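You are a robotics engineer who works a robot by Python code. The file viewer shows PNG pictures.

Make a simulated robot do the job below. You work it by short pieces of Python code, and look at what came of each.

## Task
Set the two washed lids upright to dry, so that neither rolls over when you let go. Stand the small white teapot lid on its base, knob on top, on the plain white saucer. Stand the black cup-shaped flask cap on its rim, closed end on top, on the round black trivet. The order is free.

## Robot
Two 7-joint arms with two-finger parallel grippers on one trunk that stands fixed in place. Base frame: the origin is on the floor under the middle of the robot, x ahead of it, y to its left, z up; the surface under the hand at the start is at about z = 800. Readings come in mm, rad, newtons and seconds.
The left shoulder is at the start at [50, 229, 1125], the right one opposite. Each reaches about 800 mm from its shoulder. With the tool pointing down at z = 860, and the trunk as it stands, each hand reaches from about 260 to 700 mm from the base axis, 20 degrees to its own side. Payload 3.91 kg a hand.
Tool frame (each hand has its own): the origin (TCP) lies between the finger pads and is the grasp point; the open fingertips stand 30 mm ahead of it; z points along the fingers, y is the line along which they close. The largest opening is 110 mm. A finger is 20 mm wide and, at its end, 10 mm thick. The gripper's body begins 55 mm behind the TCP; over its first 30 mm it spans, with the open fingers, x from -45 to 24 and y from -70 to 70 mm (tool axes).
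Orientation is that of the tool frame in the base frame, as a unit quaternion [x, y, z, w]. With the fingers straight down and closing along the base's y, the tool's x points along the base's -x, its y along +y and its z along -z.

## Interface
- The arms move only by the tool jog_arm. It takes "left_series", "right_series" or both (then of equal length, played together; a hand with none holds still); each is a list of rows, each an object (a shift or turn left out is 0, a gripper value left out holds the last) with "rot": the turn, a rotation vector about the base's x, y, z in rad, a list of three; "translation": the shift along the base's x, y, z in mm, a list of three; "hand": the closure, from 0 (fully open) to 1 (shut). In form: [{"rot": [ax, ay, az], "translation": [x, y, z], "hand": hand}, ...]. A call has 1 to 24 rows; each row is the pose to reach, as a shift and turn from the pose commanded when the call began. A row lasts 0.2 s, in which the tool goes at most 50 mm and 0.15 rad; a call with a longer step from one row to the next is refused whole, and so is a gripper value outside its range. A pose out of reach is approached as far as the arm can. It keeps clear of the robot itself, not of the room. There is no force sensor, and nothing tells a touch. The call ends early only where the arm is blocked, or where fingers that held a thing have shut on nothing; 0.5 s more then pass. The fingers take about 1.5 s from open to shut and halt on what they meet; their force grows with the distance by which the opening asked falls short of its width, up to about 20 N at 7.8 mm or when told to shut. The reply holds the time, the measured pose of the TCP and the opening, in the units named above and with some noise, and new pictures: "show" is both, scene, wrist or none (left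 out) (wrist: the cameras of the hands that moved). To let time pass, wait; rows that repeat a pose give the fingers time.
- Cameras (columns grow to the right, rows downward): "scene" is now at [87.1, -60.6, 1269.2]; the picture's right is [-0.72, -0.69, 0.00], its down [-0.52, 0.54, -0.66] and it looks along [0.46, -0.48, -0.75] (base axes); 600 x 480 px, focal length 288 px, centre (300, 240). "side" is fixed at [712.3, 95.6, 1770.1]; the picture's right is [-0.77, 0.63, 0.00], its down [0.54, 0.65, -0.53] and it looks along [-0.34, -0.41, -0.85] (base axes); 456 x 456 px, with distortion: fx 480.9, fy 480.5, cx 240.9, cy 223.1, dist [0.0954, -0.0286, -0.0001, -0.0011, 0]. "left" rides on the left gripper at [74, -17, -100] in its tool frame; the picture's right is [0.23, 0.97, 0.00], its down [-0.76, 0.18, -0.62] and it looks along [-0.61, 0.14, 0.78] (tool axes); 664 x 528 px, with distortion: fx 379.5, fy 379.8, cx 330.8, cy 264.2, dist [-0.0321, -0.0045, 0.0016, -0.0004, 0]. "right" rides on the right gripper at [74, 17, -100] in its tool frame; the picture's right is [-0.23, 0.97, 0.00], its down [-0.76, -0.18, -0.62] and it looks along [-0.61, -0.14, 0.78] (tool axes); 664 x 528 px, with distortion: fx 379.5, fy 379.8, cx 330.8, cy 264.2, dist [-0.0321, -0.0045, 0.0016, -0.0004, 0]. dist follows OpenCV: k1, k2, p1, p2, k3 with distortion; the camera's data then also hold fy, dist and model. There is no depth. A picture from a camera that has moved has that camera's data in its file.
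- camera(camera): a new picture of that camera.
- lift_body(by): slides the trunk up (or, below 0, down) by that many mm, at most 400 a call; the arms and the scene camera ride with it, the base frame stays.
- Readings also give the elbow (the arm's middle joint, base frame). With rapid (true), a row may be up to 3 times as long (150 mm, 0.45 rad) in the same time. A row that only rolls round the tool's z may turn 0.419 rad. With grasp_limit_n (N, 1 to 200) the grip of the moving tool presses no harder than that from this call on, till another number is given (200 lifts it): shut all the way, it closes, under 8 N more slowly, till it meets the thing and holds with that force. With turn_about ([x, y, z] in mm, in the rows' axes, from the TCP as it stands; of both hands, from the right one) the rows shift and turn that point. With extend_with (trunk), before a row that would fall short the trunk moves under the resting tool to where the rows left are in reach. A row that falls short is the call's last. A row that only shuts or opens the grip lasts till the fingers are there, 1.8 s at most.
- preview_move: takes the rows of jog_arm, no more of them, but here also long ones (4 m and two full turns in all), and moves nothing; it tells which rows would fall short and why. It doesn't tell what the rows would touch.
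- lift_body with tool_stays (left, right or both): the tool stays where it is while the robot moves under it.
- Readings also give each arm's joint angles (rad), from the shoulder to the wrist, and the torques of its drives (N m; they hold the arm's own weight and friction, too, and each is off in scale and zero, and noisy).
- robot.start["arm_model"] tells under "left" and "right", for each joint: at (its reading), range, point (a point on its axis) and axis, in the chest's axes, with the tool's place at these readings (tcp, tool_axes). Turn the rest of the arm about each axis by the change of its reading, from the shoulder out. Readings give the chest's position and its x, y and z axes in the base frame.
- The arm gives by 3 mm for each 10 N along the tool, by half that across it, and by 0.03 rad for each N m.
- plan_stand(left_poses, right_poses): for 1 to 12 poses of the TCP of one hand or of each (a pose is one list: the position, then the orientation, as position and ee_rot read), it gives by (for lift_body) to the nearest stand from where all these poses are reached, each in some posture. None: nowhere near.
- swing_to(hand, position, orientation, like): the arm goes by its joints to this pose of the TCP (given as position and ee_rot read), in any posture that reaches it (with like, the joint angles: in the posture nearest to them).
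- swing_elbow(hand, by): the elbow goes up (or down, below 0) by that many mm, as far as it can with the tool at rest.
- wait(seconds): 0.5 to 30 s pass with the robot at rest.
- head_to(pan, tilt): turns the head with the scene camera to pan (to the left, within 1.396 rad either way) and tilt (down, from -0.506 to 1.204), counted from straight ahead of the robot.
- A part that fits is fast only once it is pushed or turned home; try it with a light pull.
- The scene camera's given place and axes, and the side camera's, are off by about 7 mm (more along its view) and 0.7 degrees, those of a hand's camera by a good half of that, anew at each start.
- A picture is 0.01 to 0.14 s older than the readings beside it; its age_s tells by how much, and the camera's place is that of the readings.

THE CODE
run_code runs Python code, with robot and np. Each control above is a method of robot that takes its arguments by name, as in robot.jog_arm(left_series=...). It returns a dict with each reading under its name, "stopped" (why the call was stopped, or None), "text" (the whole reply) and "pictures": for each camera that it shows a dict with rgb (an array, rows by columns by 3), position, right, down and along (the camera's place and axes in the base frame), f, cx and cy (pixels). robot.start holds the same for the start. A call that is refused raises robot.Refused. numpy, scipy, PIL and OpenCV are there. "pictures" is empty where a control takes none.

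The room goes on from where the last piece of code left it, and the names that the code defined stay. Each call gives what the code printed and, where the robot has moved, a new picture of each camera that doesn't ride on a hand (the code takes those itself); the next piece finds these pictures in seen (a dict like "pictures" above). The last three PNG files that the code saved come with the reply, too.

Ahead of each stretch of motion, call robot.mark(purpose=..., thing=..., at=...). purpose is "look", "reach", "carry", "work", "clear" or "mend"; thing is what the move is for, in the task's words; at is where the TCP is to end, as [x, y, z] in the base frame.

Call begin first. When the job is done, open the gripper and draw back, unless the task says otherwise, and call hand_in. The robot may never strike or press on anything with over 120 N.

Request:
begin()

```text
The code runs in /workdir/runs/start0.
t: 0.0
left_position: [411.9, -61.8, 1207.1]
left_ee_rot: [0.001, 1.0, 0.001, 0.0]
left_gripper_width: 109.9
left_joint angles: [2.119, -0.03, -1.419, 1.121, -1.11, 1.906, -1.868]
left_joint torques: [13.66, 3.41, 5.33, -2.02, 0.12, -0.02, 0.0]
left_elbow: [311.9, 199.9, 1291.3]
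right_position: [378.3, -419.5, 1197.7]
right_ee_rot: [0.0, 1.0, 0.0, 0.001]
right_gripper_width: 109.9
right_joint angles: [-0.148, 2.178, 0.468, 1.562, -0.953, 1.812, -2.882]
right_joint torques: [7.52, 8.54, 6.06, -3.11, -0.14, -0.03, 0.06]
right_elbow: [96.0, -478.0, 1301.9]
trunk travel left (down, up): [-345.0, 158.0]
chest position: [0.6, 0.2, 1125.4]
chest axes: [[1.0, 0.0, 0.0], [0.0, 1.0, 0.0], [0.0, 0.0, 1.0]]
head pan, tilt: [-0.808, 0.848]
at 0 s; pictures: scene, side
```

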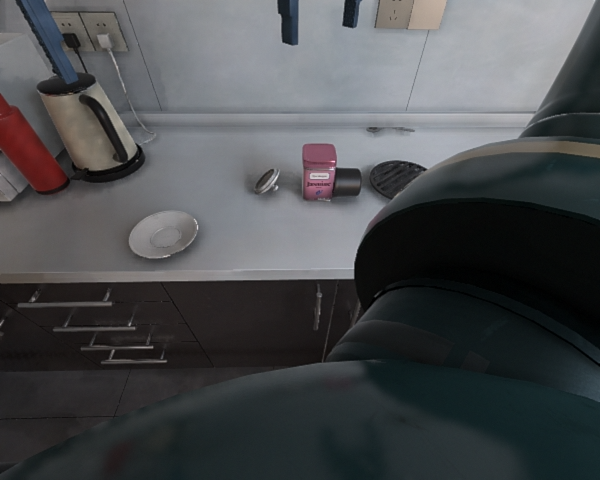

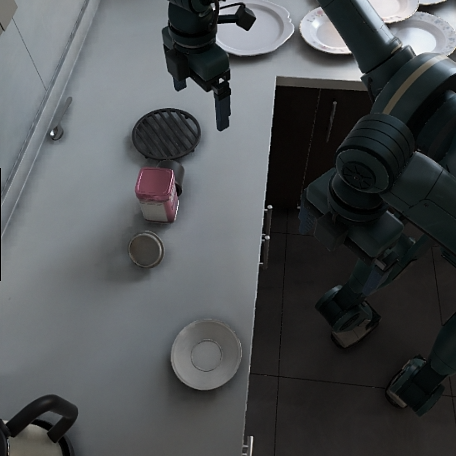

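```python
from PIL import Image
import cv2
print(robot.start.keys())
print(robot.start['arm_model'])
P={}
for c in ['scene','side','left','right']:
    r=robot.camera(camera=c)
    P[c]=r['pictures'][c]
    print(c,{k:v for k,v in P[c].items() if k!='rgb'})
Image.fromarray(P['right']['rgb']).save('r.png')
Image.fromarray(P['left']['rgb']).save('l.png')
def crop(p,box,s,fn,gain=1.0):
    im=Image.fromarray(np.clip((p['rgb']/255.)**(1/gain)*255,0,255).astype(np.uint8)).crop(box)
    im=im.resize((im.width*s,im.height*s),Image.BICUBIC); im.save(fn)
crop(P['scene'],(230,120,440,230),5,'s.png',1.4)
```

```text
dict_keys(['stopped', 'text', 't', 'left_position', 'left_ee_rot', 'left_gripper_width', 'left_joint angles', 'left_joint torques', 'left_elbow', 'right_position', 'right_ee_rot', 'right_gripper_width', 'right_joint angles', 'right_joint torques', 'right_elbow', 'trunk travel left (down, up)', 'chest position', 'chest axes', 'head pan, tilt', 'pictures', 'arm_model'])
{'left': {'at': [2.11935, -0.03019, -1.4186, 1.1198, -1.11038, 1.90625, -1.86837], 'range': [[-1.15192, 2.96706], [-0.40143, 2.56563], [-2.56563, 2.56563], [0.03491, 2.51327], [-2.86234, 2.86234], [-2.00713, 2.00713], [-3.00197, 3.00197]], 'point': [[50.0, 164.6, 0.0], [50.0, 229.0, 0.0], [129.3, 226.2, 48.5], [312.3, 199.9, 163.9], [355.2, 121.3, 203.9], [411.8, -62.8, 271.1], [411.9, -62.8, 216.1]], 'axis': [[0.0, -1.0, 0.0], [-0.5215, 0.0, 0.8533], [-0.8529, 0.0302, -0.5212], [0.5115, -0.1515, -0.8458], [-0.2776, 0.9024, -0.3295], [0.9558, 0.294, 0.0], [-0.0001, 0.0004, 1.0]], 'slides': [False, False, False, False, False, False, False], 'tcp': [411.9, -62.9, 81.1], 'tool_axes': [[-1.0, -0.0009, -0.0001], [-0.0009, 1.0, -0.0004], [0.0001, -0.0004, -1.0]]}, 'right': {'at': [-0.1487, 2.17835, 0.46775, 1.5619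, -0.95243, 1.81183, -2.88171], 'range': [[-1.15192, 2.96706], [-0.40143, 2.56563], [-2.56563, 2.56563], [0.03491, 2.51327], [-2.86234, 2.86234], [-2.00713, 2.00713], [-3.00197, 3.00197]], 'point': [[50.0, -164.6, 0.0], [50.0, -229.0, 0.0], [57.9, -305.4, 52.5], [95.0, -478.4, 179.7], [186.6, -470.8, 213.9], [378.0, -419.8, 262.6], [378.0, -419.8, 207.6]], 'axis': [[0.0, -1.0, 0.0], [-0.989, 0.0, 0.1481], [0.0846, -0.8211, 0.5645], [-0.3373, 0.5095, 0.7916], [0.9383, 0.2501, 0.2389], [-0.2577, 0.9662, 0.0007], [0.0, 0.0007, -1.0]], 'slides': [False, False, False, False, False, False, False], 'tcp': [378.0, -419.7, 72.6], 'tool_axes': [[-1.0, -0.0007, 0.0], [-0.0007, 1.0, 0.0007], [0.0, 0.0007, -1.0]]}}
scene {'position': array([  87.1,  -60.6, 1269.2]), 'right': array([-0.7233, -0.6906,  0.    ]), 'down': array([-0.5177,  0.5422, -0.6618]), 'along': array([ 0.457 , -0.4787, -0.7497]), 'f': 288.0, 'cx': 300.0, 'cy': 240.0, 'age_s': 0.106}
side {'position': array([ 712.3,   95.6, 1770.1]), 'right': array([-0.7743,  0.6329,  0.    ]), 'down': array([ 0.5353,  0.6549, -0.5335]), 'along': array([-0.3377, -0.4131, -0.8458]), 'f': 480.9, 'cx': 240.9, 'cy': 223.1, 'fy': 480.5, 'dist': array([ 0.0954, -0.0286, -0.0001, -0.0011,  0.    ]), 'model': 'radial', 'age_s': 0.125}
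left {'position': array([ 339.6,  -81. , 1305.5]), 'right': array([-0.2287,  0.9735, -0.001 ]), 'down': array([0.7616, 0.1795, 0.6227]), 'along': array([ 0.6064,  0.1416, -0.7825]), 'f': 379.5, 'cx': 330.8, 'cy': 264.2, 'fy': 379.8, 'dist': array([-0.0321, -0.0045,  0.0016, -0.0004,  0.    ]), 'model': 'radial', 'age_s': 0.101}
right {'position': array([ 303.4, -402.9, 1297.1]), 'right': array([0.2245, 0.9745, 0.002 ]), 'down': array([ 0.7626, -0.177 ,  0.6222]), 'along': array([ 0.6066, -0.1381, -0.7828]), 'f': 379.5, 'cx': 330.8, 'cy': 264.2, 'fy': 379.8, 'dist': array([-0.0321, -0.0045,  0.0016, -0.0004,  0.    ]), 'model': 'radial', 'age_s': 0.115}
at 0 s; pictures: r.png, l.png, s.png
```

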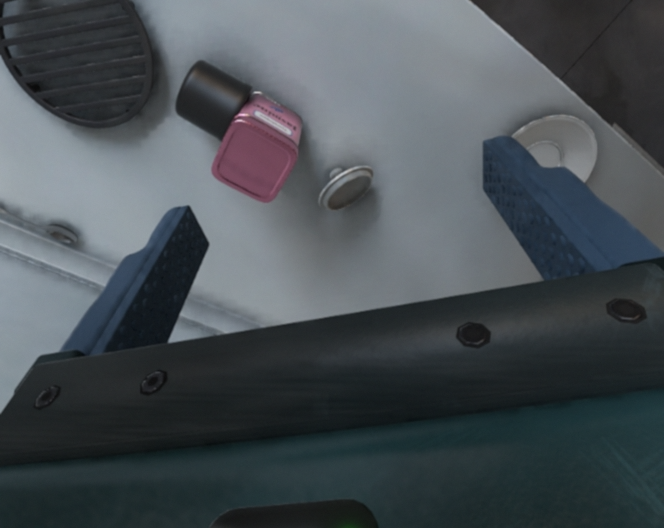

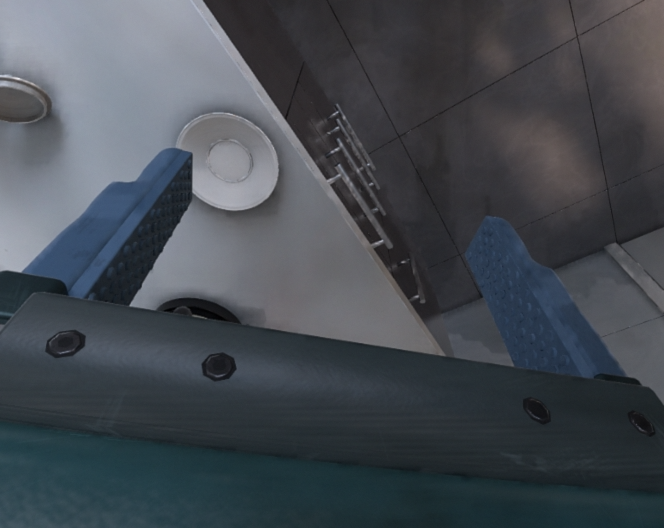

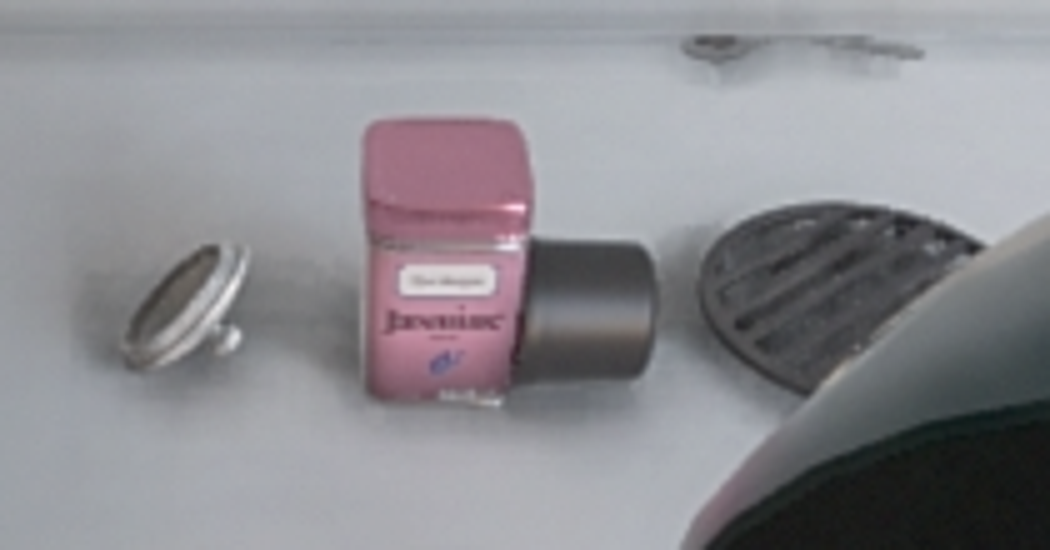

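```python
crop(P['right'],(160,40,400,230),5,'r.png',1.5)
crop(P['side'],(110,95,250,285),6,'s.png',1.6)
crop(P['left'],(0,50,300,230),4,'l.png',1.3)
```

```text
at 0 s; pictures: r.png, s.png, l.png
```

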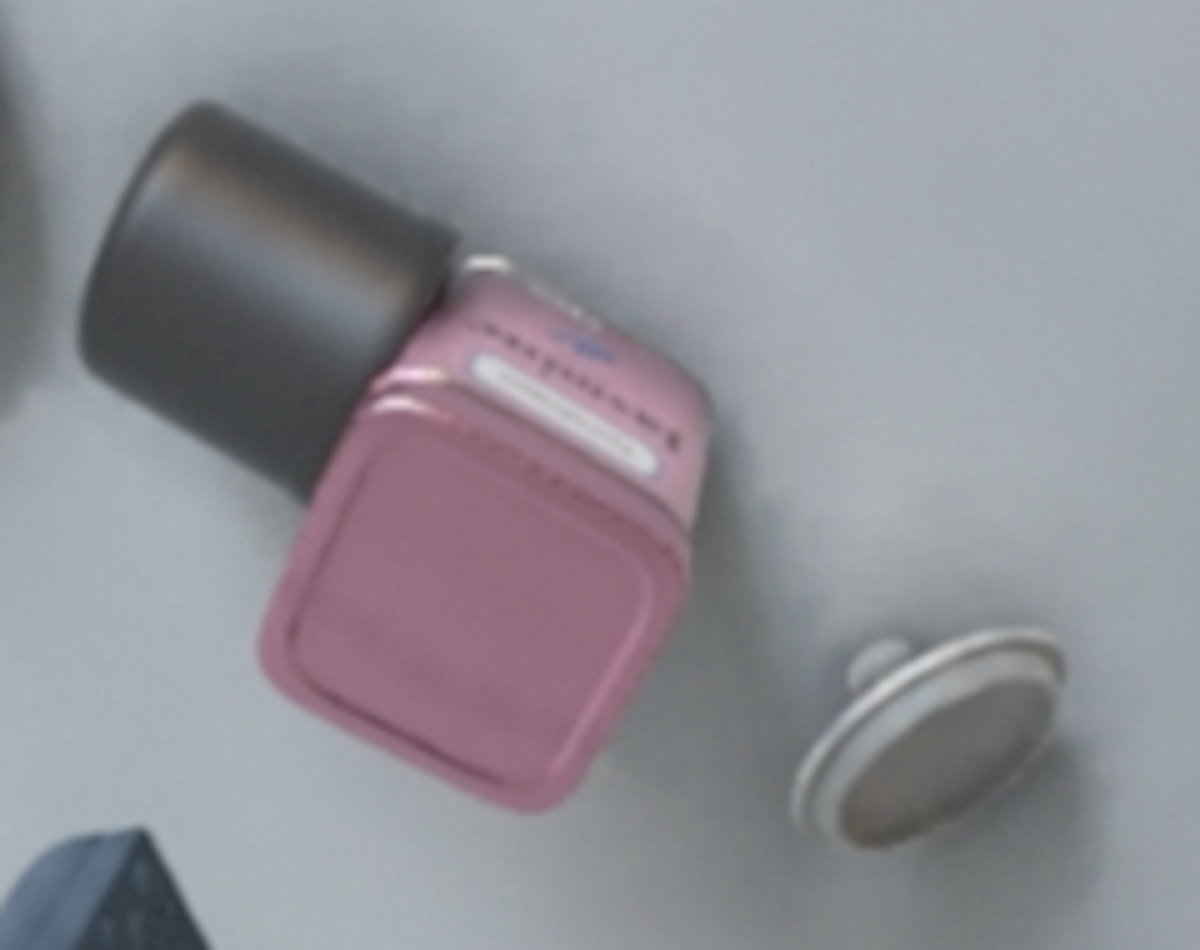

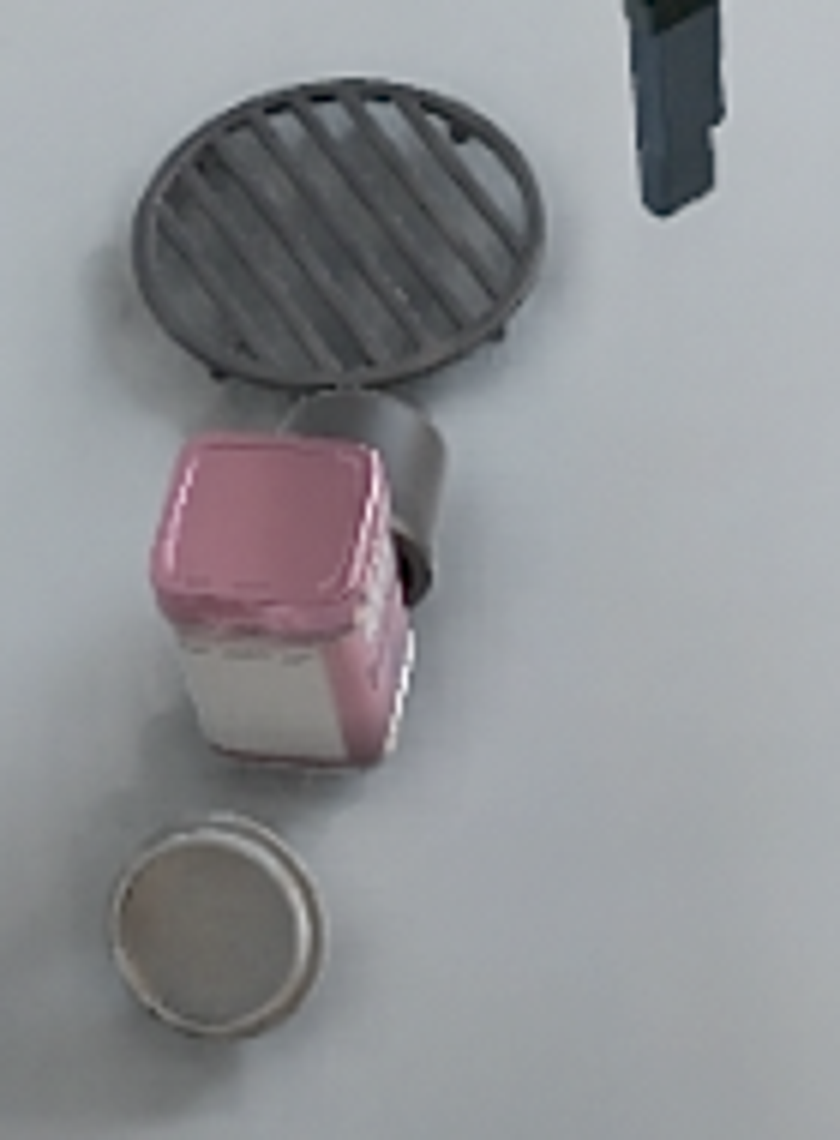

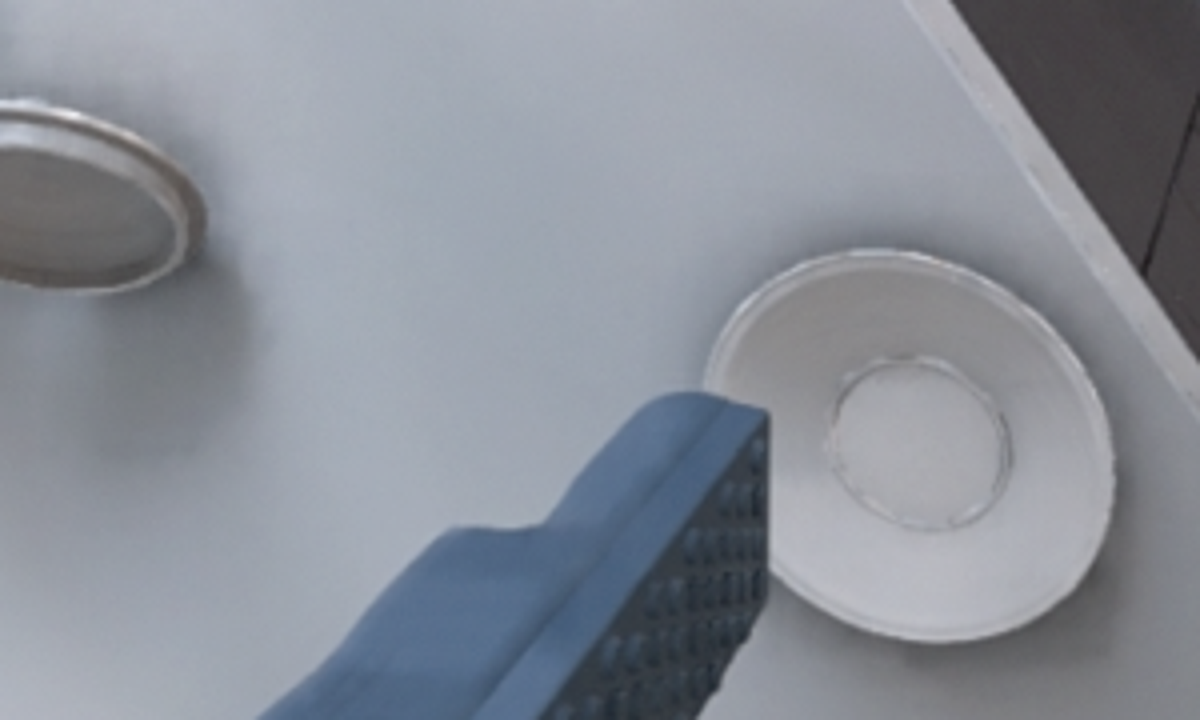

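```python
from scipy.spatial.transform import Rotation as Rot
from scipy.optimize import least_squares
np.set_printoptions(precision=3,suppress=True,linewidth=150)
def KD(p):
    K=np.array([[p['f'],0,p['cx']],[0,p.get('fy',p['f']),p['cy']],[0,0,1.]])
    return K,np.array(p.get('dist',np.zeros(5)),float)
def Rc(p):
    M=np.array([p['right'],p['down'],p['along']],float)
    u,s,v=np.linalg.svd(M); return u@v
def ray(p,u,v):
    K,D=KD(p)
    x=cv2.undistortPoints(np.array([[[u,v]]],float),K,D)[0,0]
    d=Rc(p).T@np.array([x[0],x[1],1.]); return d/np.linalg.norm(d)
def onz(p,u,v,z):
    d=ray(p,u,v); o=np.array(p['position']); return o+d*(z-o[2])/d[2]
def proj(p,X):
    X=np.atleast_2d(np.array(X,float)); K,D=KD(p)
    Xc=(X-np.array(p['position']))@Rc(p).T
    return cv2.projectPoints(Xc,np.zeros(3),np.zeros(3),K,D)[0][:,0]
def tri(obs):
    A=np.zeros((3,3));b=np.zeros(3)
    for p,u,v in obs:
        d=ray(p,u,v);M=np.eye(3)-np.outer(d,d);A+=M;b+=M@p['position']
    X=np.linalg.solve(A,b)
    return X,[np.round(proj(p,X)[0]-[u,v],1) for p,u,v in obs]
def cp(box,s,x,y): return (box[0]+(x+.5)/s-.5,box[1]+(y+.5)/s-.5)
S=lambda x,y:(P['scene'],)+cp((230,120),5,x,y)
R_=lambda x,y:(P['right'],)+cp((160,40),5,x,y)
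D_=lambda x,y:(P['side'],)+cp((110,95),6,x,y)
L_=lambda x,y:(P['left'],)+cp((0,50),4,x,y)
print('knob',tri([S(228,339),R_(882,670)]))
print('lid base',tri([S(175,297),R_(945,762),D_(212,935)]))
print('tin top',tri([S(447,162),R_(475,610),D_(268,520)]))
print('saucer centre',tri([(P['scene'],166,237),L_(920,442),(P['side'],206,355),(P['right'],545,158)]))
print('trivet',onz(*D_(338,232),815),onz(P['right'],75,45,815))
print('cap',tri([S(655,310),R_(140,225)]))
for uv in [(0,272),(350,270)]: print(onz(P['scene'],*uv,800))
for uv in [(150,126),(500,127)]: print(onz(P['scene'],*uv,800))
for uv in [(275,77),(245,440),(360,80)]: print(onz(P['side'],*uv,800))
crop(P['right'],(0,0,260,160),5,'r.png',1.8)
crop(P['scene'],(110,195,220,275),8,'s.png',1.2)
crop(P['side'],(155,305,260,400),8,'d.png',1.4)
```

```text
knob (array([ 533.251, -443.565,  806.39 ]), [array([2. , 0.7]), array([2.6, 2.7])])
lid base (array([ 549.841, -431.166,  836.203]), [array([ 3.6, -1.1]), array([2., 3.]), array([1.6, 2.8])])
tin top (array([ 451.808, -518.08 ,  914.904]), [array([ 4.1, -1.5]), array([1.8, 5.3]), array([2. , 3.3])])
saucer centre (array([ 575.301, -166.727,  812.466]), [array([ 3.2, -0.7]), array([ 1.2, -0.3]), array([4.7, 1.5]), array([-2.2,  7. ])])
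trivet [ 306.536 -713.994  815.   ] [ 301.304 -699.144  815.   ]
cap (array([ 373.262, -582.408,  834.137]), [array([1.9, 0.1]), array([3.6, 2.8])])
[744.192 110.9   800.   ]
[ 246.159 -371.304  800.   ]
[1086.293 -381.565  800.   ]
[  238.26  -1181.876   800.   ]
[ -71.573 -705.839  800.   ]
[616.547  -9.357 800.   ]
[-251.535 -539.138  800.   ]
at 0 s; pictures: r.png, s.png, d.png
```

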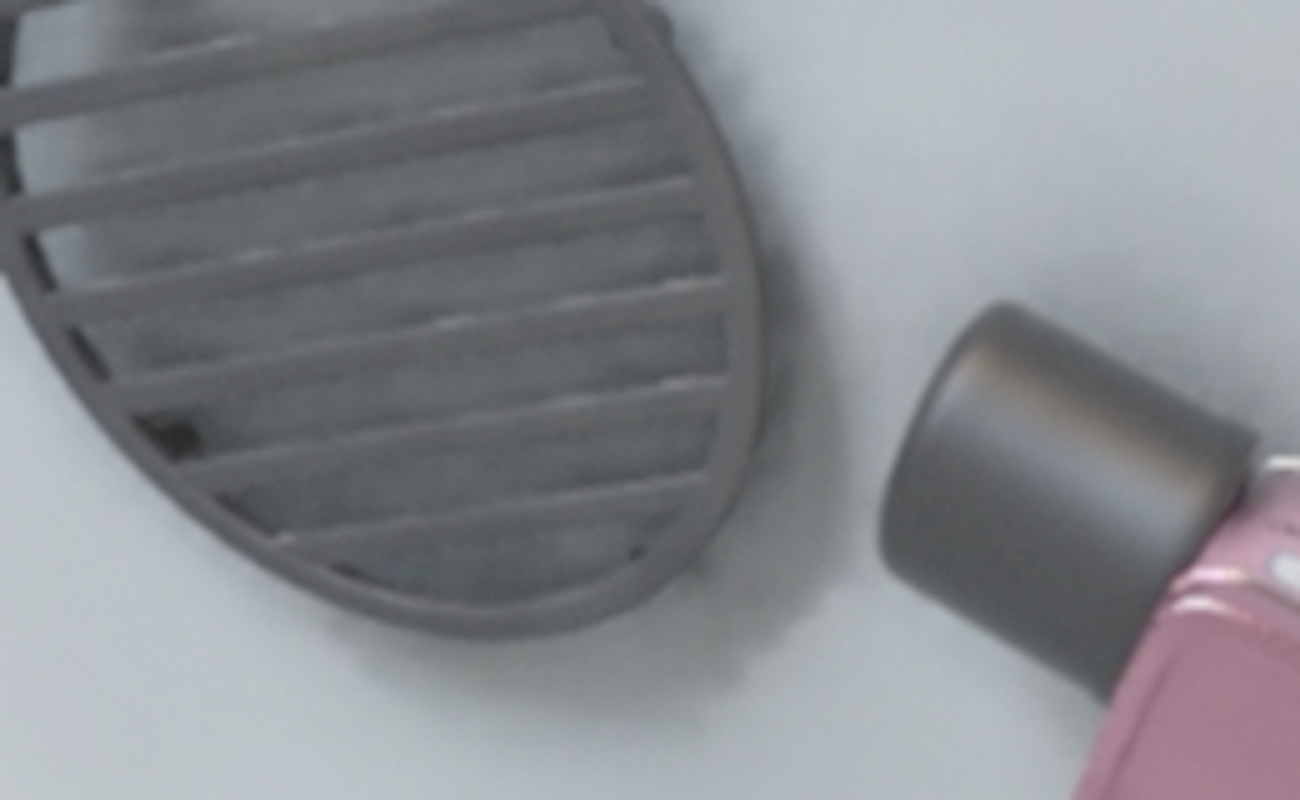

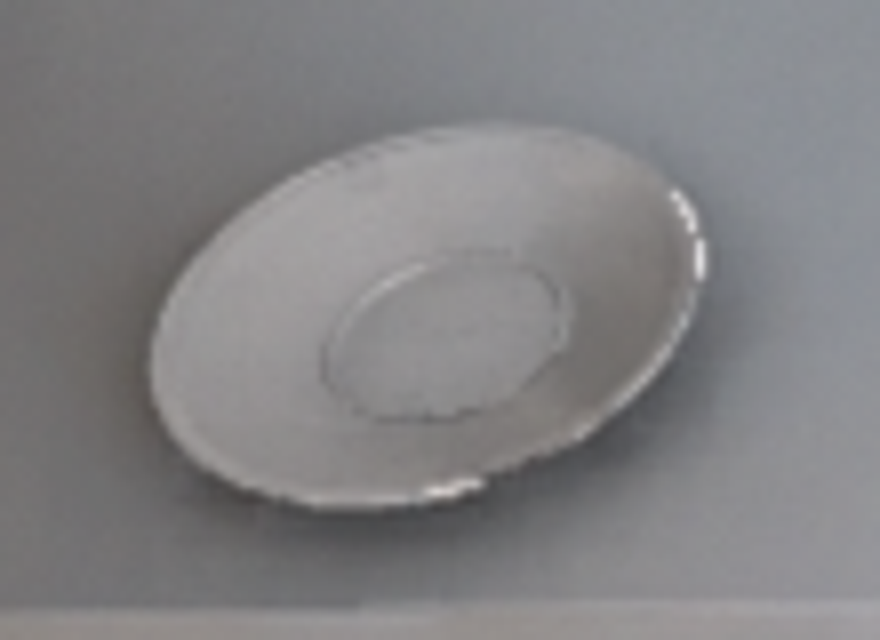

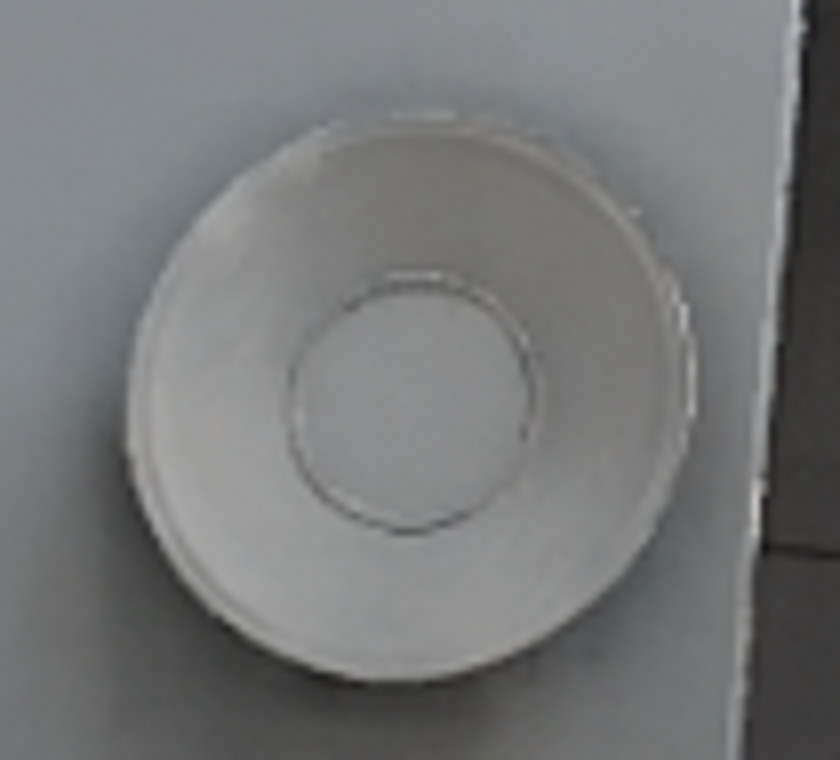

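```python
from PIL import ImageDraw
def zoom(p,box,s,gain=1.3,curves=(),grid=None):
    im=Image.fromarray(np.clip((p['rgb']/255.)**(1/gain)*255,0,255).astype(np.uint8)).crop(box)
    im=im.resize((im.width*s,im.height*s),Image.BICUBIC); d=ImageDraw.Draw(im)
    for c in curves:
        q=(np.array(c)+.5-np.array(box[:2]))*s-.5
        for x,y in q: d.ellipse([x-1,y-1,x+1,y+1],fill=(255,0,0))
    return im
def mont(ims,nc,fn):
    w=max(i.width for i in ims);h=max(i.height for i in ims);nr=(len(ims)+nc-1)//nc
    M=Image.new('RGB',(w*nc,h*nr))
    for k,i in enumerate(ims): M.paste(i,((k%nc)*w,(k//nc)*h))
    M.save(fn)
def avgpic(c,n=6):
    ps=[robot.camera(camera=c)['pictures'][c] for _ in range(n)]
    p=dict(ps[0]); p['rgb']=np.mean([q['rgb'].astype(float) for q in ps],0)
    for k in ['position','right','down','along']: p[k]=np.mean([q[k] for q in ps],0)
    return p
for c in P: P[c]=avgpic(c); print(c,P[c]['position'],P[c]['along'])
B={'scene':(237,151,297,211),'side':(116,220,176,280),'right':(316,158,376,218),'left':(0,70,60,130)}
mont([zoom(P[c],B[c],10) for c in B],2,'m.png')
```

```text
scene [  87.1  -60.6 1269.2] [ 0.457 -0.479 -0.75 ]
side [ 712.3   95.6 1770.1] [-0.338 -0.413 -0.846]
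left [ 339.6  -81.  1305.5] [ 0.606  0.142 -0.782]
right [ 303.4 -402.9 1297.1] [ 0.607 -0.138 -0.783]
at 0 s; pictures: m.png
```

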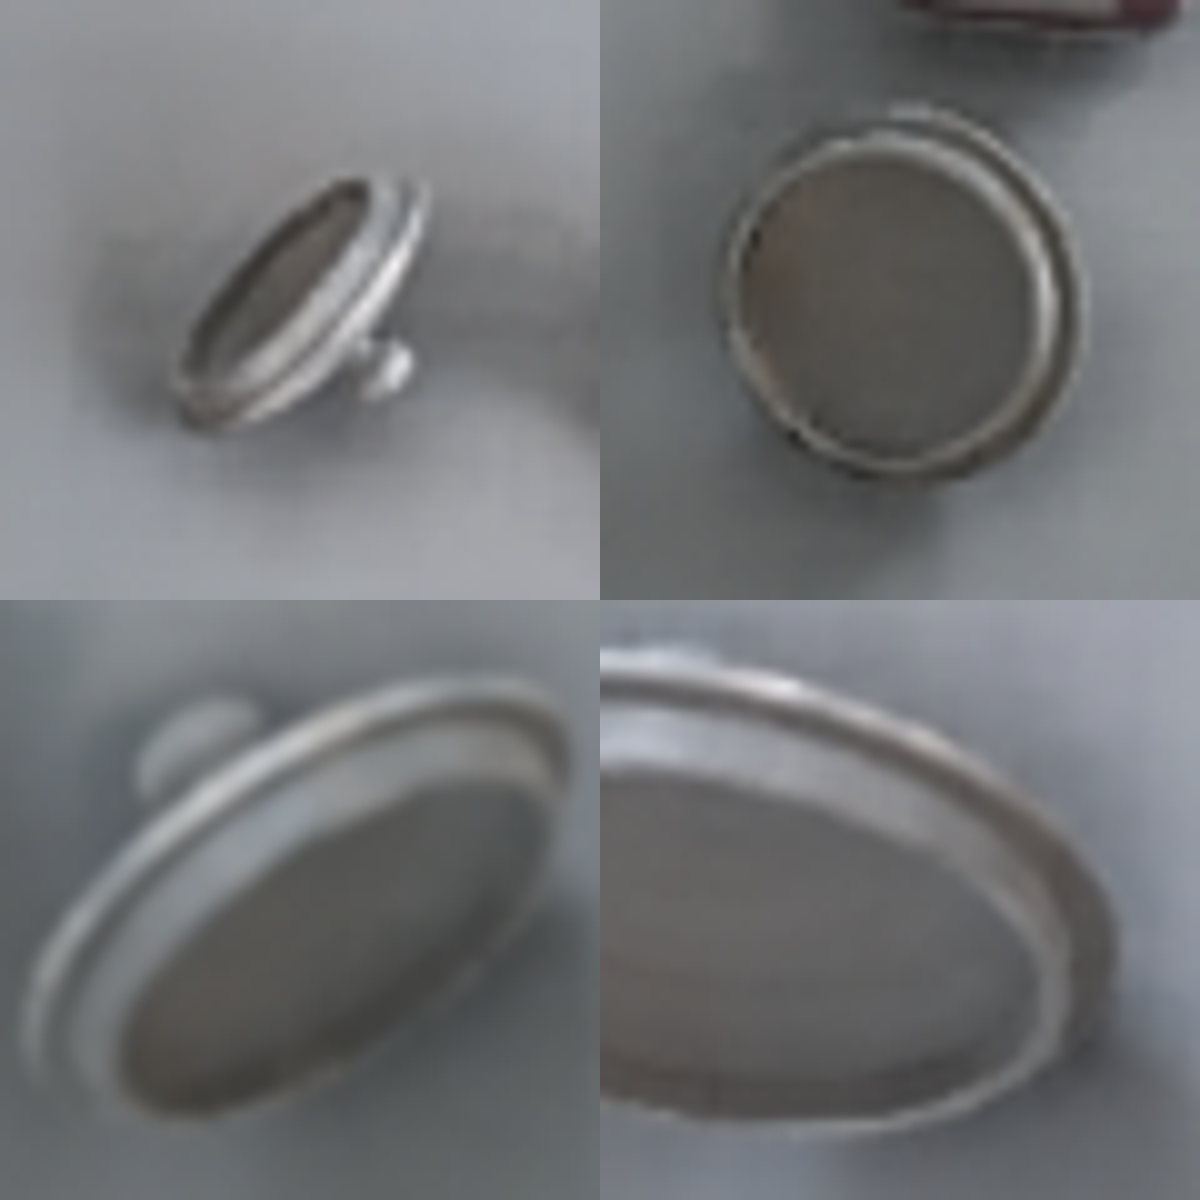

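```python
def unit(v): v=np.array(v,float); return v/np.linalg.norm(v)
def circ(c,n,r,N=120):
    n=unit(n); a=unit(np.cross(n,[0.3,0.1,1] if abs(n[2])<0.9 else [1,0,0])); b=np.cross(n,a)
    t=np.linspace(0,2*np.pi,N+1)[:,None]; return np.array(c)+r*(np.cos(t)*a+np.sin(t)*b)
def dpoly(q,pts):
    pts=np.array(pts,float); a=q[:-1];b=q[1:];e=b-a
    w=pts[:,None]-a[None]; t=np.clip((w*e).sum(2)/((e*e).sum(1)+1e-12),0,1)
    d=w-t[...,None]*e; dd=np.linalg.norm(d,axis=2); k=dd.argmin(1); i=np.arange(len(pts))
    area=np.sign(np.sum(a[:,0]*b[:,1]-a[:,1]*b[:,0]))
    return dd[i,k]*np.sign(e[k,1]*d[i,k,0]-e[k,0]*d[i,k,1])*area
from scipy.spatial import ConvexHull
def hull(q): h=ConvexHull(q).vertices; return q[np.r_[h,h[0]]]
def adj(p,x):
    q=dict(p); M=Rc(p); q['position']=np.array(p['position'])+M.T@x[:3]
    M=Rot.from_rotvec(x[3:6]).as_matrix()@M; q['right'],q['down'],q['along']=M; return q
off={'scene':(0,0),'side':(600,0),'right':(0,600),'left':(600,600)}
def mp(c,l): return [cp(B[c],10,x-off[c][0],y-off[c][1]) for x,y in l]
def cps(box,s,l): return [cp(box,s,*a) for a in l]
OB=[
('flange','scene',mp('scene',[(425,185),(428,225),(400,280),(345,352),(280,405),(230,430),(190,430)])),
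('base','scene',mp('scene',[(355,177),(320,192),(260,245),(205,315),(178,370),(195,388),(250,360),(310,300),(360,235),(372,195)])),
('flange','side',mp('side',[(910,102),(980,122),(1050,190),(1085,290),(1065,385),(1000,455),(910,485)])),
('base','side',mp('side',[(728,290),(750,215),(810,155),(745,375),(810,445),(900,472),(980,440),(1035,370),(1048,300),(1015,205),(950,152)])),
('flange','right',mp('right',[(25,1060),(25,990),(80,895),(180,795),(300,718),(400,682),(480,675),(550,700),(572,760)])),
('base','right',mp('right',[(112,1075),(140,1000),(200,920),(300,840),(400,788),(480,770),(545,790),(555,850),(510,940),(420,1025),(310,1092),(200,1122),(140,1115)])),
('flange','left',mp('left',[(620,657),(780,672),(900,712),(1010,780),(1090,865),(1120,950),(1105,1015)])),
('base','left',mp('left',[(620,760),(750,775),(880,820),(990,885),(1055,970),(1055,1040),(1000,1100),(900,1132),(780,1135),(640,1112)])),
('srim','scene',cps((110,195),8,[(150,370),(185,280),(280,190),(400,135),(510,122),(620,148),(690,205),(707,265),(670,365),(580,440),(470,495),(350,510),(240,487),(175,440)])),
('swell','scene',cps((110,195),8,[(323,360),(350,300),(420,260),(490,250),(550,272),(570,315),(545,365),(480,408),(410,420),(345,403)])),
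('srim','side',cps((155,305),8,[(127,420),(150,290),(240,170),(420,112),(570,155),(670,270),(697,380),(660,530),(560,640),(400,682),(260,640),(165,545)])),
('swell','side',cps((155,305),8,[(288,410),(320,320),(415,278),(505,315),(538,400),(505,490),(410,533),(320,495)])),
('srim','left',cps((0,50),4,[(705,380),(740,305),(800,262),(880,248),(980,278),(1070,355),(1114,470),(1090,570),(1020,628),(940,642),(850,620),(790,582)])),
('swell','left',cps((0,50),4,[(828,440),(850,380),(910,357),(975,385),(1010,450),(990,507),(935,529),(865,505)])),
('srim','right',[(513,135),(530,122),(555,114),(580,119),(594,134),(597,152),(590,176)]),
('triv','side',cps((110,95),6,[(133,250),(160,165),(240,100),(350,77),(460,105),(530,170),(546,225),(520,295),(440,355),(330,380),(230,362),(160,310)])),
('triv','right',cps((0,0),5,[(5,280),(90,410),(220,530),(360,610),(490,638),(610,615),(700,550),(750,440),(757,310),(725,170),(660,40)])),
('triv','scene',cps((230,120),5,[(700,280),(720,238),(780,207),(850,202),(930,218),(980,243),(720,335),(790,380)])),
('cap','scene',cps((230,120),5,[(540,240),(580,240),(630,241),(652,265),(659,305),(654,350),(630,378),(580,380),(530,382)])),
('cap','right',cps((160,40),5,[(450,230),(380,193),(300,148),(225,105),(170,125),(125,190),(92,270),(79,330),(105,382),(200,440),(295,495)])),
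('cap','side',cps((110,95),6,[(290,420),(320,397),(365,390),(415,410),(445,455),(440,520),(433,575),(418,603)])),
('caprim','side',cps((110,95),6,[(400,522),(422,542),(433,575),(418,603)])),
('caprim','right',cps((160,40),5,[(459,238),(448,280)])),
]
PT=[('knob','scene',mp('scene',[(385,368)])[0]),('knob','right',mp('right',[(205,765)])[0]),
('tin','scene',S(447,162)[1:]),('tin','right',R_(472,610)[1:]),('tin','side',D_(268,520)[1:])]
cams=['scene','side','left','right']
def sph(t,a): return np.array([np.sin(t)*np.cos(a),np.sin(t)*np.sin(a),np.cos(t)])
def model(x):
    n=sph(x[3],x[4]);c=x[:3];Z=[0,0,1]
    u=sph(x[23],x[22])
    m={'flange':circ(c,n,x[5]),'base':circ(c+n*x[7],n,x[6]),'knob':c-n*x[8],
       'srim':circ(x[9:12],Z,x[12]),'swell':circ([x[9],x[10],x[13]],Z,x[14]),'triv':circ(x[15:18],Z,x[18]),
       'caprim':circ(x[19:22]+u*x[25]/2,u,x[24]),'tin':x[26:29]}
    m['cap']=np.vstack([m['caprim'],circ(x[19:22]-u*(x[25]/2-3),u,x[24]),circ(x[19:22]-u*x[25]/2,u,x[24]-3)])
    return m
x0=np.r_[545,-435,828,0.7,0.6,40,35,9,22, 575,-167,822,72,808,31, 305,-705,818,85, 397,-560,835,0.78,np.pi/2,35,66, 452,-518,915, np.zeros(24)]
def res(x):
    m=model(x);C={c:adj(P[c],x[29+6*i:35+6*i]) for i,c in enumerate(cams)};r=[]
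    for k,c,pts in OB:
        q=proj(C[c],m[k]); r+=list(dpoly(hull(q) if k=='cap' else q,pts)/0.5)
    for k,c,uv in PT: r+=list((proj(C[c],m[k])[0]-uv)/0.7)
    for i,c in enumerate(cams):
        s=1 if i<2 else .55
        r+=list(x[29+6*i:35+6*i]/(s*np.array([4,4,6,.007,.007,.007])))
    r.append((x[23]-np.pi/2)/0.02)
    return np.array(r)
sol=least_squares(res,x0,x_scale='jac',loss='soft_l1');X=sol.x
sd=np.sqrt(np.diag(np.linalg.inv(sol.jac.T@sol.jac)))
for nm,a,b in [('lid',0,9),('saucer',9,15),('triv',15,19),('cap',19,26),('tin',26,29)]+[(c,29+6*i,35+6*i) for i,c in enumerate(cams)]: print(nm,X[a:b],'\n    ',sd[a:b])
print(np.std(sol.fun)); m=model(X); print(m['flange'][:,2].min(),m['knob'],m['cap'][:,2].min())
C={c:adj(P[c],X[29+6*i:35+6*i]) for i,c in enumerate(cams)}
mont([zoom(P[c],B[c],10,curves=[proj(C[c],m[k]) for k in ['flange','base','knob']]) for c in B],2,'m.png')
```

```text
lid [ 544.144 -437.25   827.686    0.729    0.594   42.856   35.871   10.351   24.833] 
     [3.11  2.693 4.476 0.009 0.013 0.473 0.431 0.459 1.236]
saucer [ 578.005 -170.186  819.329   70.208  807.367   31.469] 
     [3.274 2.17  4.6   0.601 4.713 0.331]
triv [ 307.729 -704.382  816.191   88.633] 
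     [2.832 4.694 5.304 0.893]
cap [ 395.734 -562.875  836.229    0.836    1.518   34.454   62.117] 
     [2.701 3.379 4.7   0.013 0.019 0.473 0.915]
tin [ 449.796 -520.24   912.513] 
     [2.963 3.182 4.588]
scene [ 3.689  0.863 -4.775 -0.003 -0.013  0.005] 
     [3.873 3.243 2.754 0.004 0.005 0.004]
side [-1.476  0.715  3.724  0.004 -0.004  0.008] 
     [3.796 3.376 5.544 0.003 0.004 0.004]
left [ 0.601 -0.761 -0.761 -0.002  0.001  0.   ] 
     [1.978 2.039 2.503 0.004 0.003 0.003]
right [ 0.454  1.907  1.374  0.001  0.001 -0.001] 
     [2.097 2.373 2.548 0.003 0.003 0.003]
0.8920821256471029
799.1411099712241 [ 530.434 -446.507  809.165] 800.3439139497746
at 0 s; pictures: m.png
```

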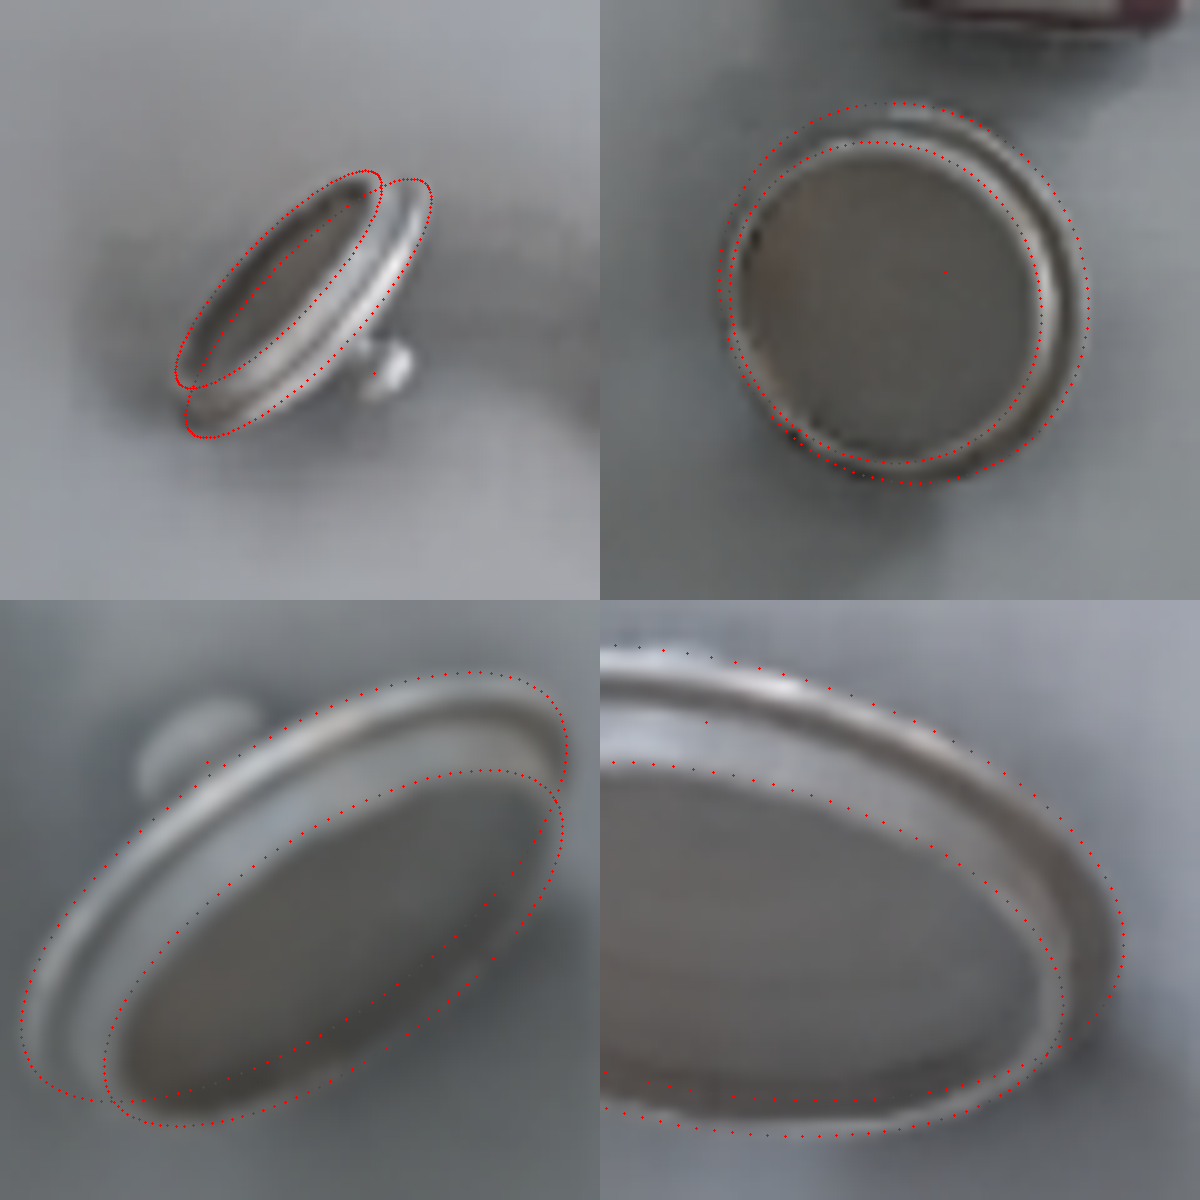

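```python
AM=robot.start['arm_model']
CH=np.array(robot.start['chest position'])
def fk(s,q,ch=None):
    ch=CH if ch is None else ch
    m=AM[s];R=np.eye(3);t=np.zeros(3);pts=[];ax=[]
    for i in range(7):
        p=np.array(m['point'][i]);a=unit(m['axis'][i]);pts.append(R@p+t+ch);ax.append(R@a)
        Ri=Rot.from_rotvec(a*(q[i]-m['at'][i])).as_matrix()
        t=t+R@(p-Ri@p);R=R@Ri
    return R@np.array(m['tcp'])+t+ch,R@np.array(m['tool_axes']).T,np.array(pts),np.array(ax)
def ik(s,p,R,q0,ch=None,it=80):
    q=np.array(q0,float);rg=np.array(AM[s]['range'])
    for _ in range(it):
        t,Rt,pts,ax=fk(s,q,ch)
        e=np.r_[(p-t)/300,Rot.from_matrix(R@Rt.T).as_rotvec()]
        if np.linalg.norm(e)<1e-3: break
        J=np.vstack([np.cross(ax,t-pts).T/300,ax.T])
        dq=J.T@np.linalg.solve(J@J.T+1e-3*np.eye(6),e); dq*=min(1,0.4/np.abs(dq).max())
        q=np.clip(q+dq,rg[:,0],rg[:,1])
    return q,np.linalg.norm(e)
def frame(z,x):
    z=unit(z);x=np.array(x,float);x=unit(x-z*(x@z));return np.c_[x,np.cross(z,x),z]
def sols(s,p,R,n=25,ch=None):
    rg=np.array(AM[s]['range']);rng=np.random.default_rng(0);o=[]
    for k in range(n):
        q,e=ik(s,np.array(p,float),R,rng.uniform(rg[:,0],rg[:,1])*0.8 if k else AM[s]['at'],ch,40)
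        if e<2e-3: o.append((q,fk(s,q,ch)[2][3]))
    return sorted(o,key=lambda a:(a[0][5]>0,a[1][2]))
Z=np.array([0,0,1.]);rad=np.radians
hz=lambda a:np.array([np.cos(a),np.sin(a),0])
u=hz(0.82);h=hz(0.594)
def show(nm,s,p,R):
    print(nm);o=[a for a in sols(s,p,R) if a[0][5]>0]
    for q,e in o[::max(1,len(o)//4)]: print('   ',np.round(q,2),np.round(e))
for sg in (1,-1):
    show('lid pick cam %+d h'%sg,'right',[544,-437,843],frame(-Z,sg*h))
    show('cap pick cam up %+d'%sg,'right',[396,-563,835],frame(u-Z,sg*Z))
    for az in (-120,-60,0): show('  cap place az %d'%az,'right',[308,-704,850],frame(hz(rad(az))-Z,-sg*Z))
```

```text
lid pick cam +1 h
    [ 0.8   0.43  0.05  1.08 -2.86  1.93 -0.85] [ 267. -360.  945.]
    [ 0.83  0.62 -0.29  1.08 -2.48  1.84 -0.66] [ 252. -405.  967.]
    [ 0.94  0.78 -0.66  1.08 -2.16  1.71 -0.53] [ 245. -438. 1003.]
    [ 1.62  0.89 -2.    1.08 -1.35  1.24 -0.45] [ 259. -459. 1127.]
    [ 1.76  0.01  2.3   1.08  0.99  1.06 -1.45] [ 357. -246. 1171.]
cap pick cam up +1
    [ 0.26  0.66  0.8   1.21 -2.08  1.88 -1.46] [ 126. -429.  900.]
    [-0.03  0.93  0.5   1.21 -1.56  1.54 -1.37] [  63. -483.  947.]
    [-0.35  1.49 -0.08  1.2  -0.6   1.03 -1.65] [  60. -538. 1093.]
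    [-0.36  1.5  -0.09  1.21 -0.58  1.02 -1.67] [  61. -538. 1096.]
    [ 1.49  1.56 -2.05  1.21 -0.42  0.98 -1.75] [  71. -539. 1115.]
    [-0.79  1.84 -0.16  1.21  0.15  0.94 -2.07] [ 121. -529. 1167.]
  cap place az -120
    [ 0.55  0.37  0.85  1.33  2.24  1.55 -2.15] [ 210. -354.  890.]
    [ 0.11  1.07  0.05  1.33 -2.86  1.81 -1.39] [  87. -502.  982.]
    [ 1.62  0.27  2.11  1.33  0.49  0.51 -1.91] [ 345. -327. 1131.]
    [ 1.82  0.41  2.36  1.33 -0.27  0.48 -1.4 ] [ 324. -366. 1181.]
  cap place az -60
    [1.06 0.15 1.66 1.71 2.69 1.12 2.19] [ 314. -296.  975.]
    [1.09 0.16 1.68 1.71 2.68 1.11 2.16] [ 318. -297.  982.]
    [ 2.46  2.18 -2.4   1.71 -2.64  1.06 -2.21] [ -44. -490.  987.]
    [ 0.97  1.83 -1.6   1.71 -2.55  0.7  -1.48] [   2. -534. 1158.]
    [ 0.61  1.84 -1.33  1.71 -2.57  0.64 -1.35] [  19. -533. 1180.]
  cap place az 0
    [ 0.12  0.65  1.22  1.3  -2.3   1.63  2.06] [  86. -431.  892.]
    [ 0.57  0.57  1.48  1.29 -2.86  1.83  1.73] [ 187. -412.  915.]
    [1.07 0.59 1.79 1.29 2.73 1.8  1.28] [ 265. -418. 1004.]
    [-0.79  1.02  0.91  1.29 -1.36  0.94  2.24] [ -46. -501. 1011.]
    [-1.15  1.15  0.94  1.29 -1.    0.73  2.13] [ -47. -518. 1069.]
    [ 1.94  1.98 -2.19  1.29 -0.95  0.71  2.11] [ -46. -520. 1075.]
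    [ 0.59  1.83 -1.49  1.29  0.23  0.55  1.39] [  18. -533. 1177.]
lid pick cam -1 h
    [ 0.81  0.43  0.05  1.08 -2.86  1.93  2.29] [ 267. -360.  945.]
    [ 0.89  0.73 -0.53  1.08 -2.26  1.76  2.57] [ 247. -428.  990.]
    [ 1.14 -0.08  1.12  1.08  2.14  1.7   1.68] [ 337. -221. 1005.]
    [ 1.16 -0.09  1.16  1.08  2.11  1.68  1.67] [ 339. -218. 1009.]
    [ 1.86  0.76 -2.54  1.08 -0.95  1.04  2.6 ] [ 279. -433. 1175.]
cap pick cam up -1
    [ 0.19  0.72  0.72  1.21 -1.94  1.8   1.72] [ 107. -443.  908.]
    [1.29 0.41 1.85 1.21 2.23 1.96 0.68] [ 315. -370. 1044.]
    [-0.33  1.33  0.13  1.21 -0.89  1.13  1.62] [  47. -531. 1052.]
    [ 0.58  1.56 -1.12  1.21 -0.44  0.99  1.41] [  70. -539. 1112.]
  cap place az -120
    [0.51 0.4  0.8  1.33 2.31 1.59 1.03] [ 199. -364.  888.]
    [ 0.11  1.07  0.05  1.33 -2.86  1.81  1.75] [  87. -502.  982.]
    [ 0.11  1.09  0.04  1.33 -2.84  1.8   1.76] [  87. -503.  985.]
    [ 1.98  1.37 -2.57  1.33 -2.05  1.42  2.21] [ 123. -531. 1138.]
    [-0.95  1.93  0.14  1.33 -1.85  1.26  2.28] [ 153. -518. 1174.]
    [-1.08  2.43 -0.44  1.33 -1.15  0.73  2.24] [ 262. -437. 1218.]
  cap place az -60
    [-0.2   0.61  0.84  1.71 -2.86  1.26  0.43] [  15. -418.  881.]
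    [ 0.9   0.15  1.54  1.71  2.76  1.19 -0.79] [ 288. -295.  936.]
    [ 2.63  2.3  -2.4   1.71 -2.7   1.13  0.77] [ -33. -469.  947.]
    [-0.56  0.88  0.74  1.71 -2.68  1.11  0.82] [ -37. -476.  959.]
    [-0.6   0.9   0.74  1.71 -2.67  1.1   0.85] [ -39. -480.  967.]
  cap place az 0
    [ 0.17  0.64  1.24  1.3  -2.36  1.66 -1.12] [  97. -428.  892.]
    [ 2.71  2.28 -2.17  1.29 -1.71  1.2  -0.89] [ -19. -475.  950.]
    [-0.63  0.95  0.92  1.3  -1.51  1.04 -0.88] [ -38. -491.  984.]
    [ 2.16  2.05 -2.23  1.3  -1.17  0.82 -0.95] [ -49. -511. 1044.]
at 0 s; pictures: none, as the robot has not moved
```

```python
from scipy.spatial.transform import Slerp
from scipy.interpolate import CubicSpline, PchipInterpolator
last=robot.camera(camera='scene')
last=last if 'right_position' in last else robot.start
def pose(r,s): return np.array(r[s+'_position'],float),Rot.from_quat(r[s+'_ee_rot']).as_matrix()
CMD={s:pose(last,s) for s in ('left','right')}
def rows_of(s,ps,hands=None,base=None):
    p0,R0=CMD[s] if base is None else base;o=[]
    for i,(p,R) in enumerate(ps):
        r={'translation':[float(a) for a in p-p0],'rot':[float(a) for a in Rot.from_matrix(R@R0.T).as_rotvec()]}
        if hands is not None and hands[i] is not None: r['hand']=float(hands[i])
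        o.append(r)
    return o
def bez(pts,t):
    a=[np.array(p,float) for p in pts]
    while len(a)>1: a=[(1-t)*p+t*q for p,q in zip(a[:-1],a[1:])]
    return a[0]
def sl(R0,R1,t): return Rot.from_rotvec(Rot.from_matrix(R1@R0.T).as_rotvec()*t).as_matrix()@R0
def ss(t,a=0,b=1): t=np.clip((t-a)/(b-a),0,1); return t*t*(3-2*t)
def sample(f,v=40,w=0.135,n=None,ramp=2.5):
    T=np.linspace(0,1,301);F=[f(t) for t in T]
    c=np.r_[0,np.cumsum([max(np.linalg.norm(b[0]-a[0])/v,Rot.from_matrix(b[1]@a[1].T).magnitude()/w,1e-9) for a,b in zip(F[:-1],F[1:])])]
    n=n or int(np.ceil(c[-1]+ramp))
    k=np.arange(n)+.5;sp=np.minimum(1,np.minimum(k,n-k)/ramp);s=np.cumsum(sp)/sp.sum()*c[-1]
    return [f(t) for t in np.interp(s,c,T)]
def rep(r):
    print('t',r['t'],'stopped',r['stopped'],'chest',r['chest position'])
    for s in ('left','right'):
        p,R=pose(r,s); print(s,p,'err',p-CMD[s][0],Rot.from_matrix(R@CMD[s][1].T).as_rotvec(),'w',r[s+'_gripper_width'],'\n   q',r[s+'_joint angles'],'elbow',r[s+'_elbow'],'\n   tq',r[s+'_joint torques'])
def go(left=None,right=None,lh=None,rh=None,**kw):
    global last
    if left is not None: kw['left_series']=rows_of('left',left,lh)
    if right is not None: kw['right_series']=rows_of('right',right,rh)
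    last=robot.jog_arm(**kw)
    for s,ps in (('left',left),('right',right)):
        if ps is not None: CMD[s]=ps[-1]
    rep(last)
    if last['stopped']: print(last['text'])
    return last
capc=np.array([395.7,-562.9,834.5]);u=hz(0.83);be=rad(40)
dc=np.cos(be)*u-np.sin(be)*Z;Rcap=frame(dc,Z)
pre=capc-90*dc
p0,R0=CMD['right']
path1=sample(lambda t:(bez([p0,p0+[-30,-150,-40],pre-60*dc+[0,0,60],pre],t),sl(R0,Rcap,t)))
print(len(path1)); print(robot.preview_move(right_series=rows_of('right',path1))['text'])
Rpl=frame(np.sin(be)*hz(rad(-100))-np.cos(be)*Z,-Z)
Rlid=frame(np.sin(rad(13))*h-np.cos(rad(13))*Z,h)
seq=[path1[7],path1[13],path1[-1],(capc,Rcap),(capc+[-10,-10,50],Rcap),(np.array([308,-704,900.]),Rpl),(np.array([308,-704,855.]),Rpl),(np.array([320,-650,960.]),Rpl),(np.array([520,-450,980.]),Rlid),(np.array([541,-439,843.]),Rlid)]
r=robot.preview_move(right_series=rows_of('right',seq));print(r)
for az in (50,75,95):
    show('handover az %d'%az,'right',[470,-180,1040],frame(np.cos(rad(30))*hz(rad(az))+np.sin(rad(30))*Z,-Z))
```

```text
21
every row is in reach
{'stopped': None, 'text': 'every row is in reach', 'every row is in reach': '', 'pictures': {}}
handover az 50
    [ 0.08  0.09  0.19  1.97 -1.19  0.89  1.81] [  95. -262.  820.]
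    [ 0.06  0.18  0.13  1.97 -1.09  0.8   1.76] [  90. -288.  823.]
    [ 0.05  0.41 -0.02  1.97 -0.79  0.62  1.55] [  85. -351.  842.]
    [ 0.29 -0.4   0.61  1.97 -1.59  1.43  1.92] [ 149. -118.  852.]
    [ 0.1   0.69 -0.25  1.97 -0.16  0.48  1.04] [  93. -423.  887.]
    [ 0.42  1.06 -0.8   1.97  0.81  0.63  0.24] [ 131. -492.  982.]
handover az 75
    [ 0.26  0.22  0.15  1.7  -0.94  1.25  1.89] [ 149. -300.  839.]
    [ 0.27  0.58 -0.18  1.7  -0.49  1.01  1.58] [ 140. -395.  879.]
    [ 0.6  -0.4   0.86  1.7  -1.59  1.95  2.1 ] [ 227. -122.  893.]
    [ 0.55  0.96 -0.78  1.7   0.2   0.94  1.05] [ 161. -475.  972.]
    [ 0.72  1.04 -1.04  1.7   0.39  0.98  0.9 ] [ 172. -487. 1003.]
    [ 1.82  0.87 -2.57  1.7   1.15  1.44  0.41] [ 256. -459. 1161.]
    [ 1.82  0.87 -2.57  1.7   1.15  1.44  0.41] [ 256. -459. 1161.]
handover az 95
    [ 0.44  0.34 -0.02  1.45 -0.71  1.5   1.9 ] [ 194. -331.  869.]
    [ 0.49  0.59 -0.35  1.45 -0.38  1.37  1.67] [ 191. -396.  904.]
    [ 0.89  0.91 -1.13  1.45  0.22  1.33  1.22] [ 214. -463. 1003.]
    [ 0.91  0.92 -1.17  1.45  0.24  1.33  1.2 ] [ 216. -464. 1007.]
    [ 1.76  0.74 -2.53  1.45  0.97  1.68  0.71] [ 286. -430. 1154.]
    [ 1.77  0.73 -2.57  1.45  0.99  1.7   0.7 ] [ 288. -426. 1157.]
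at 0 s; pictures: scene, side
```

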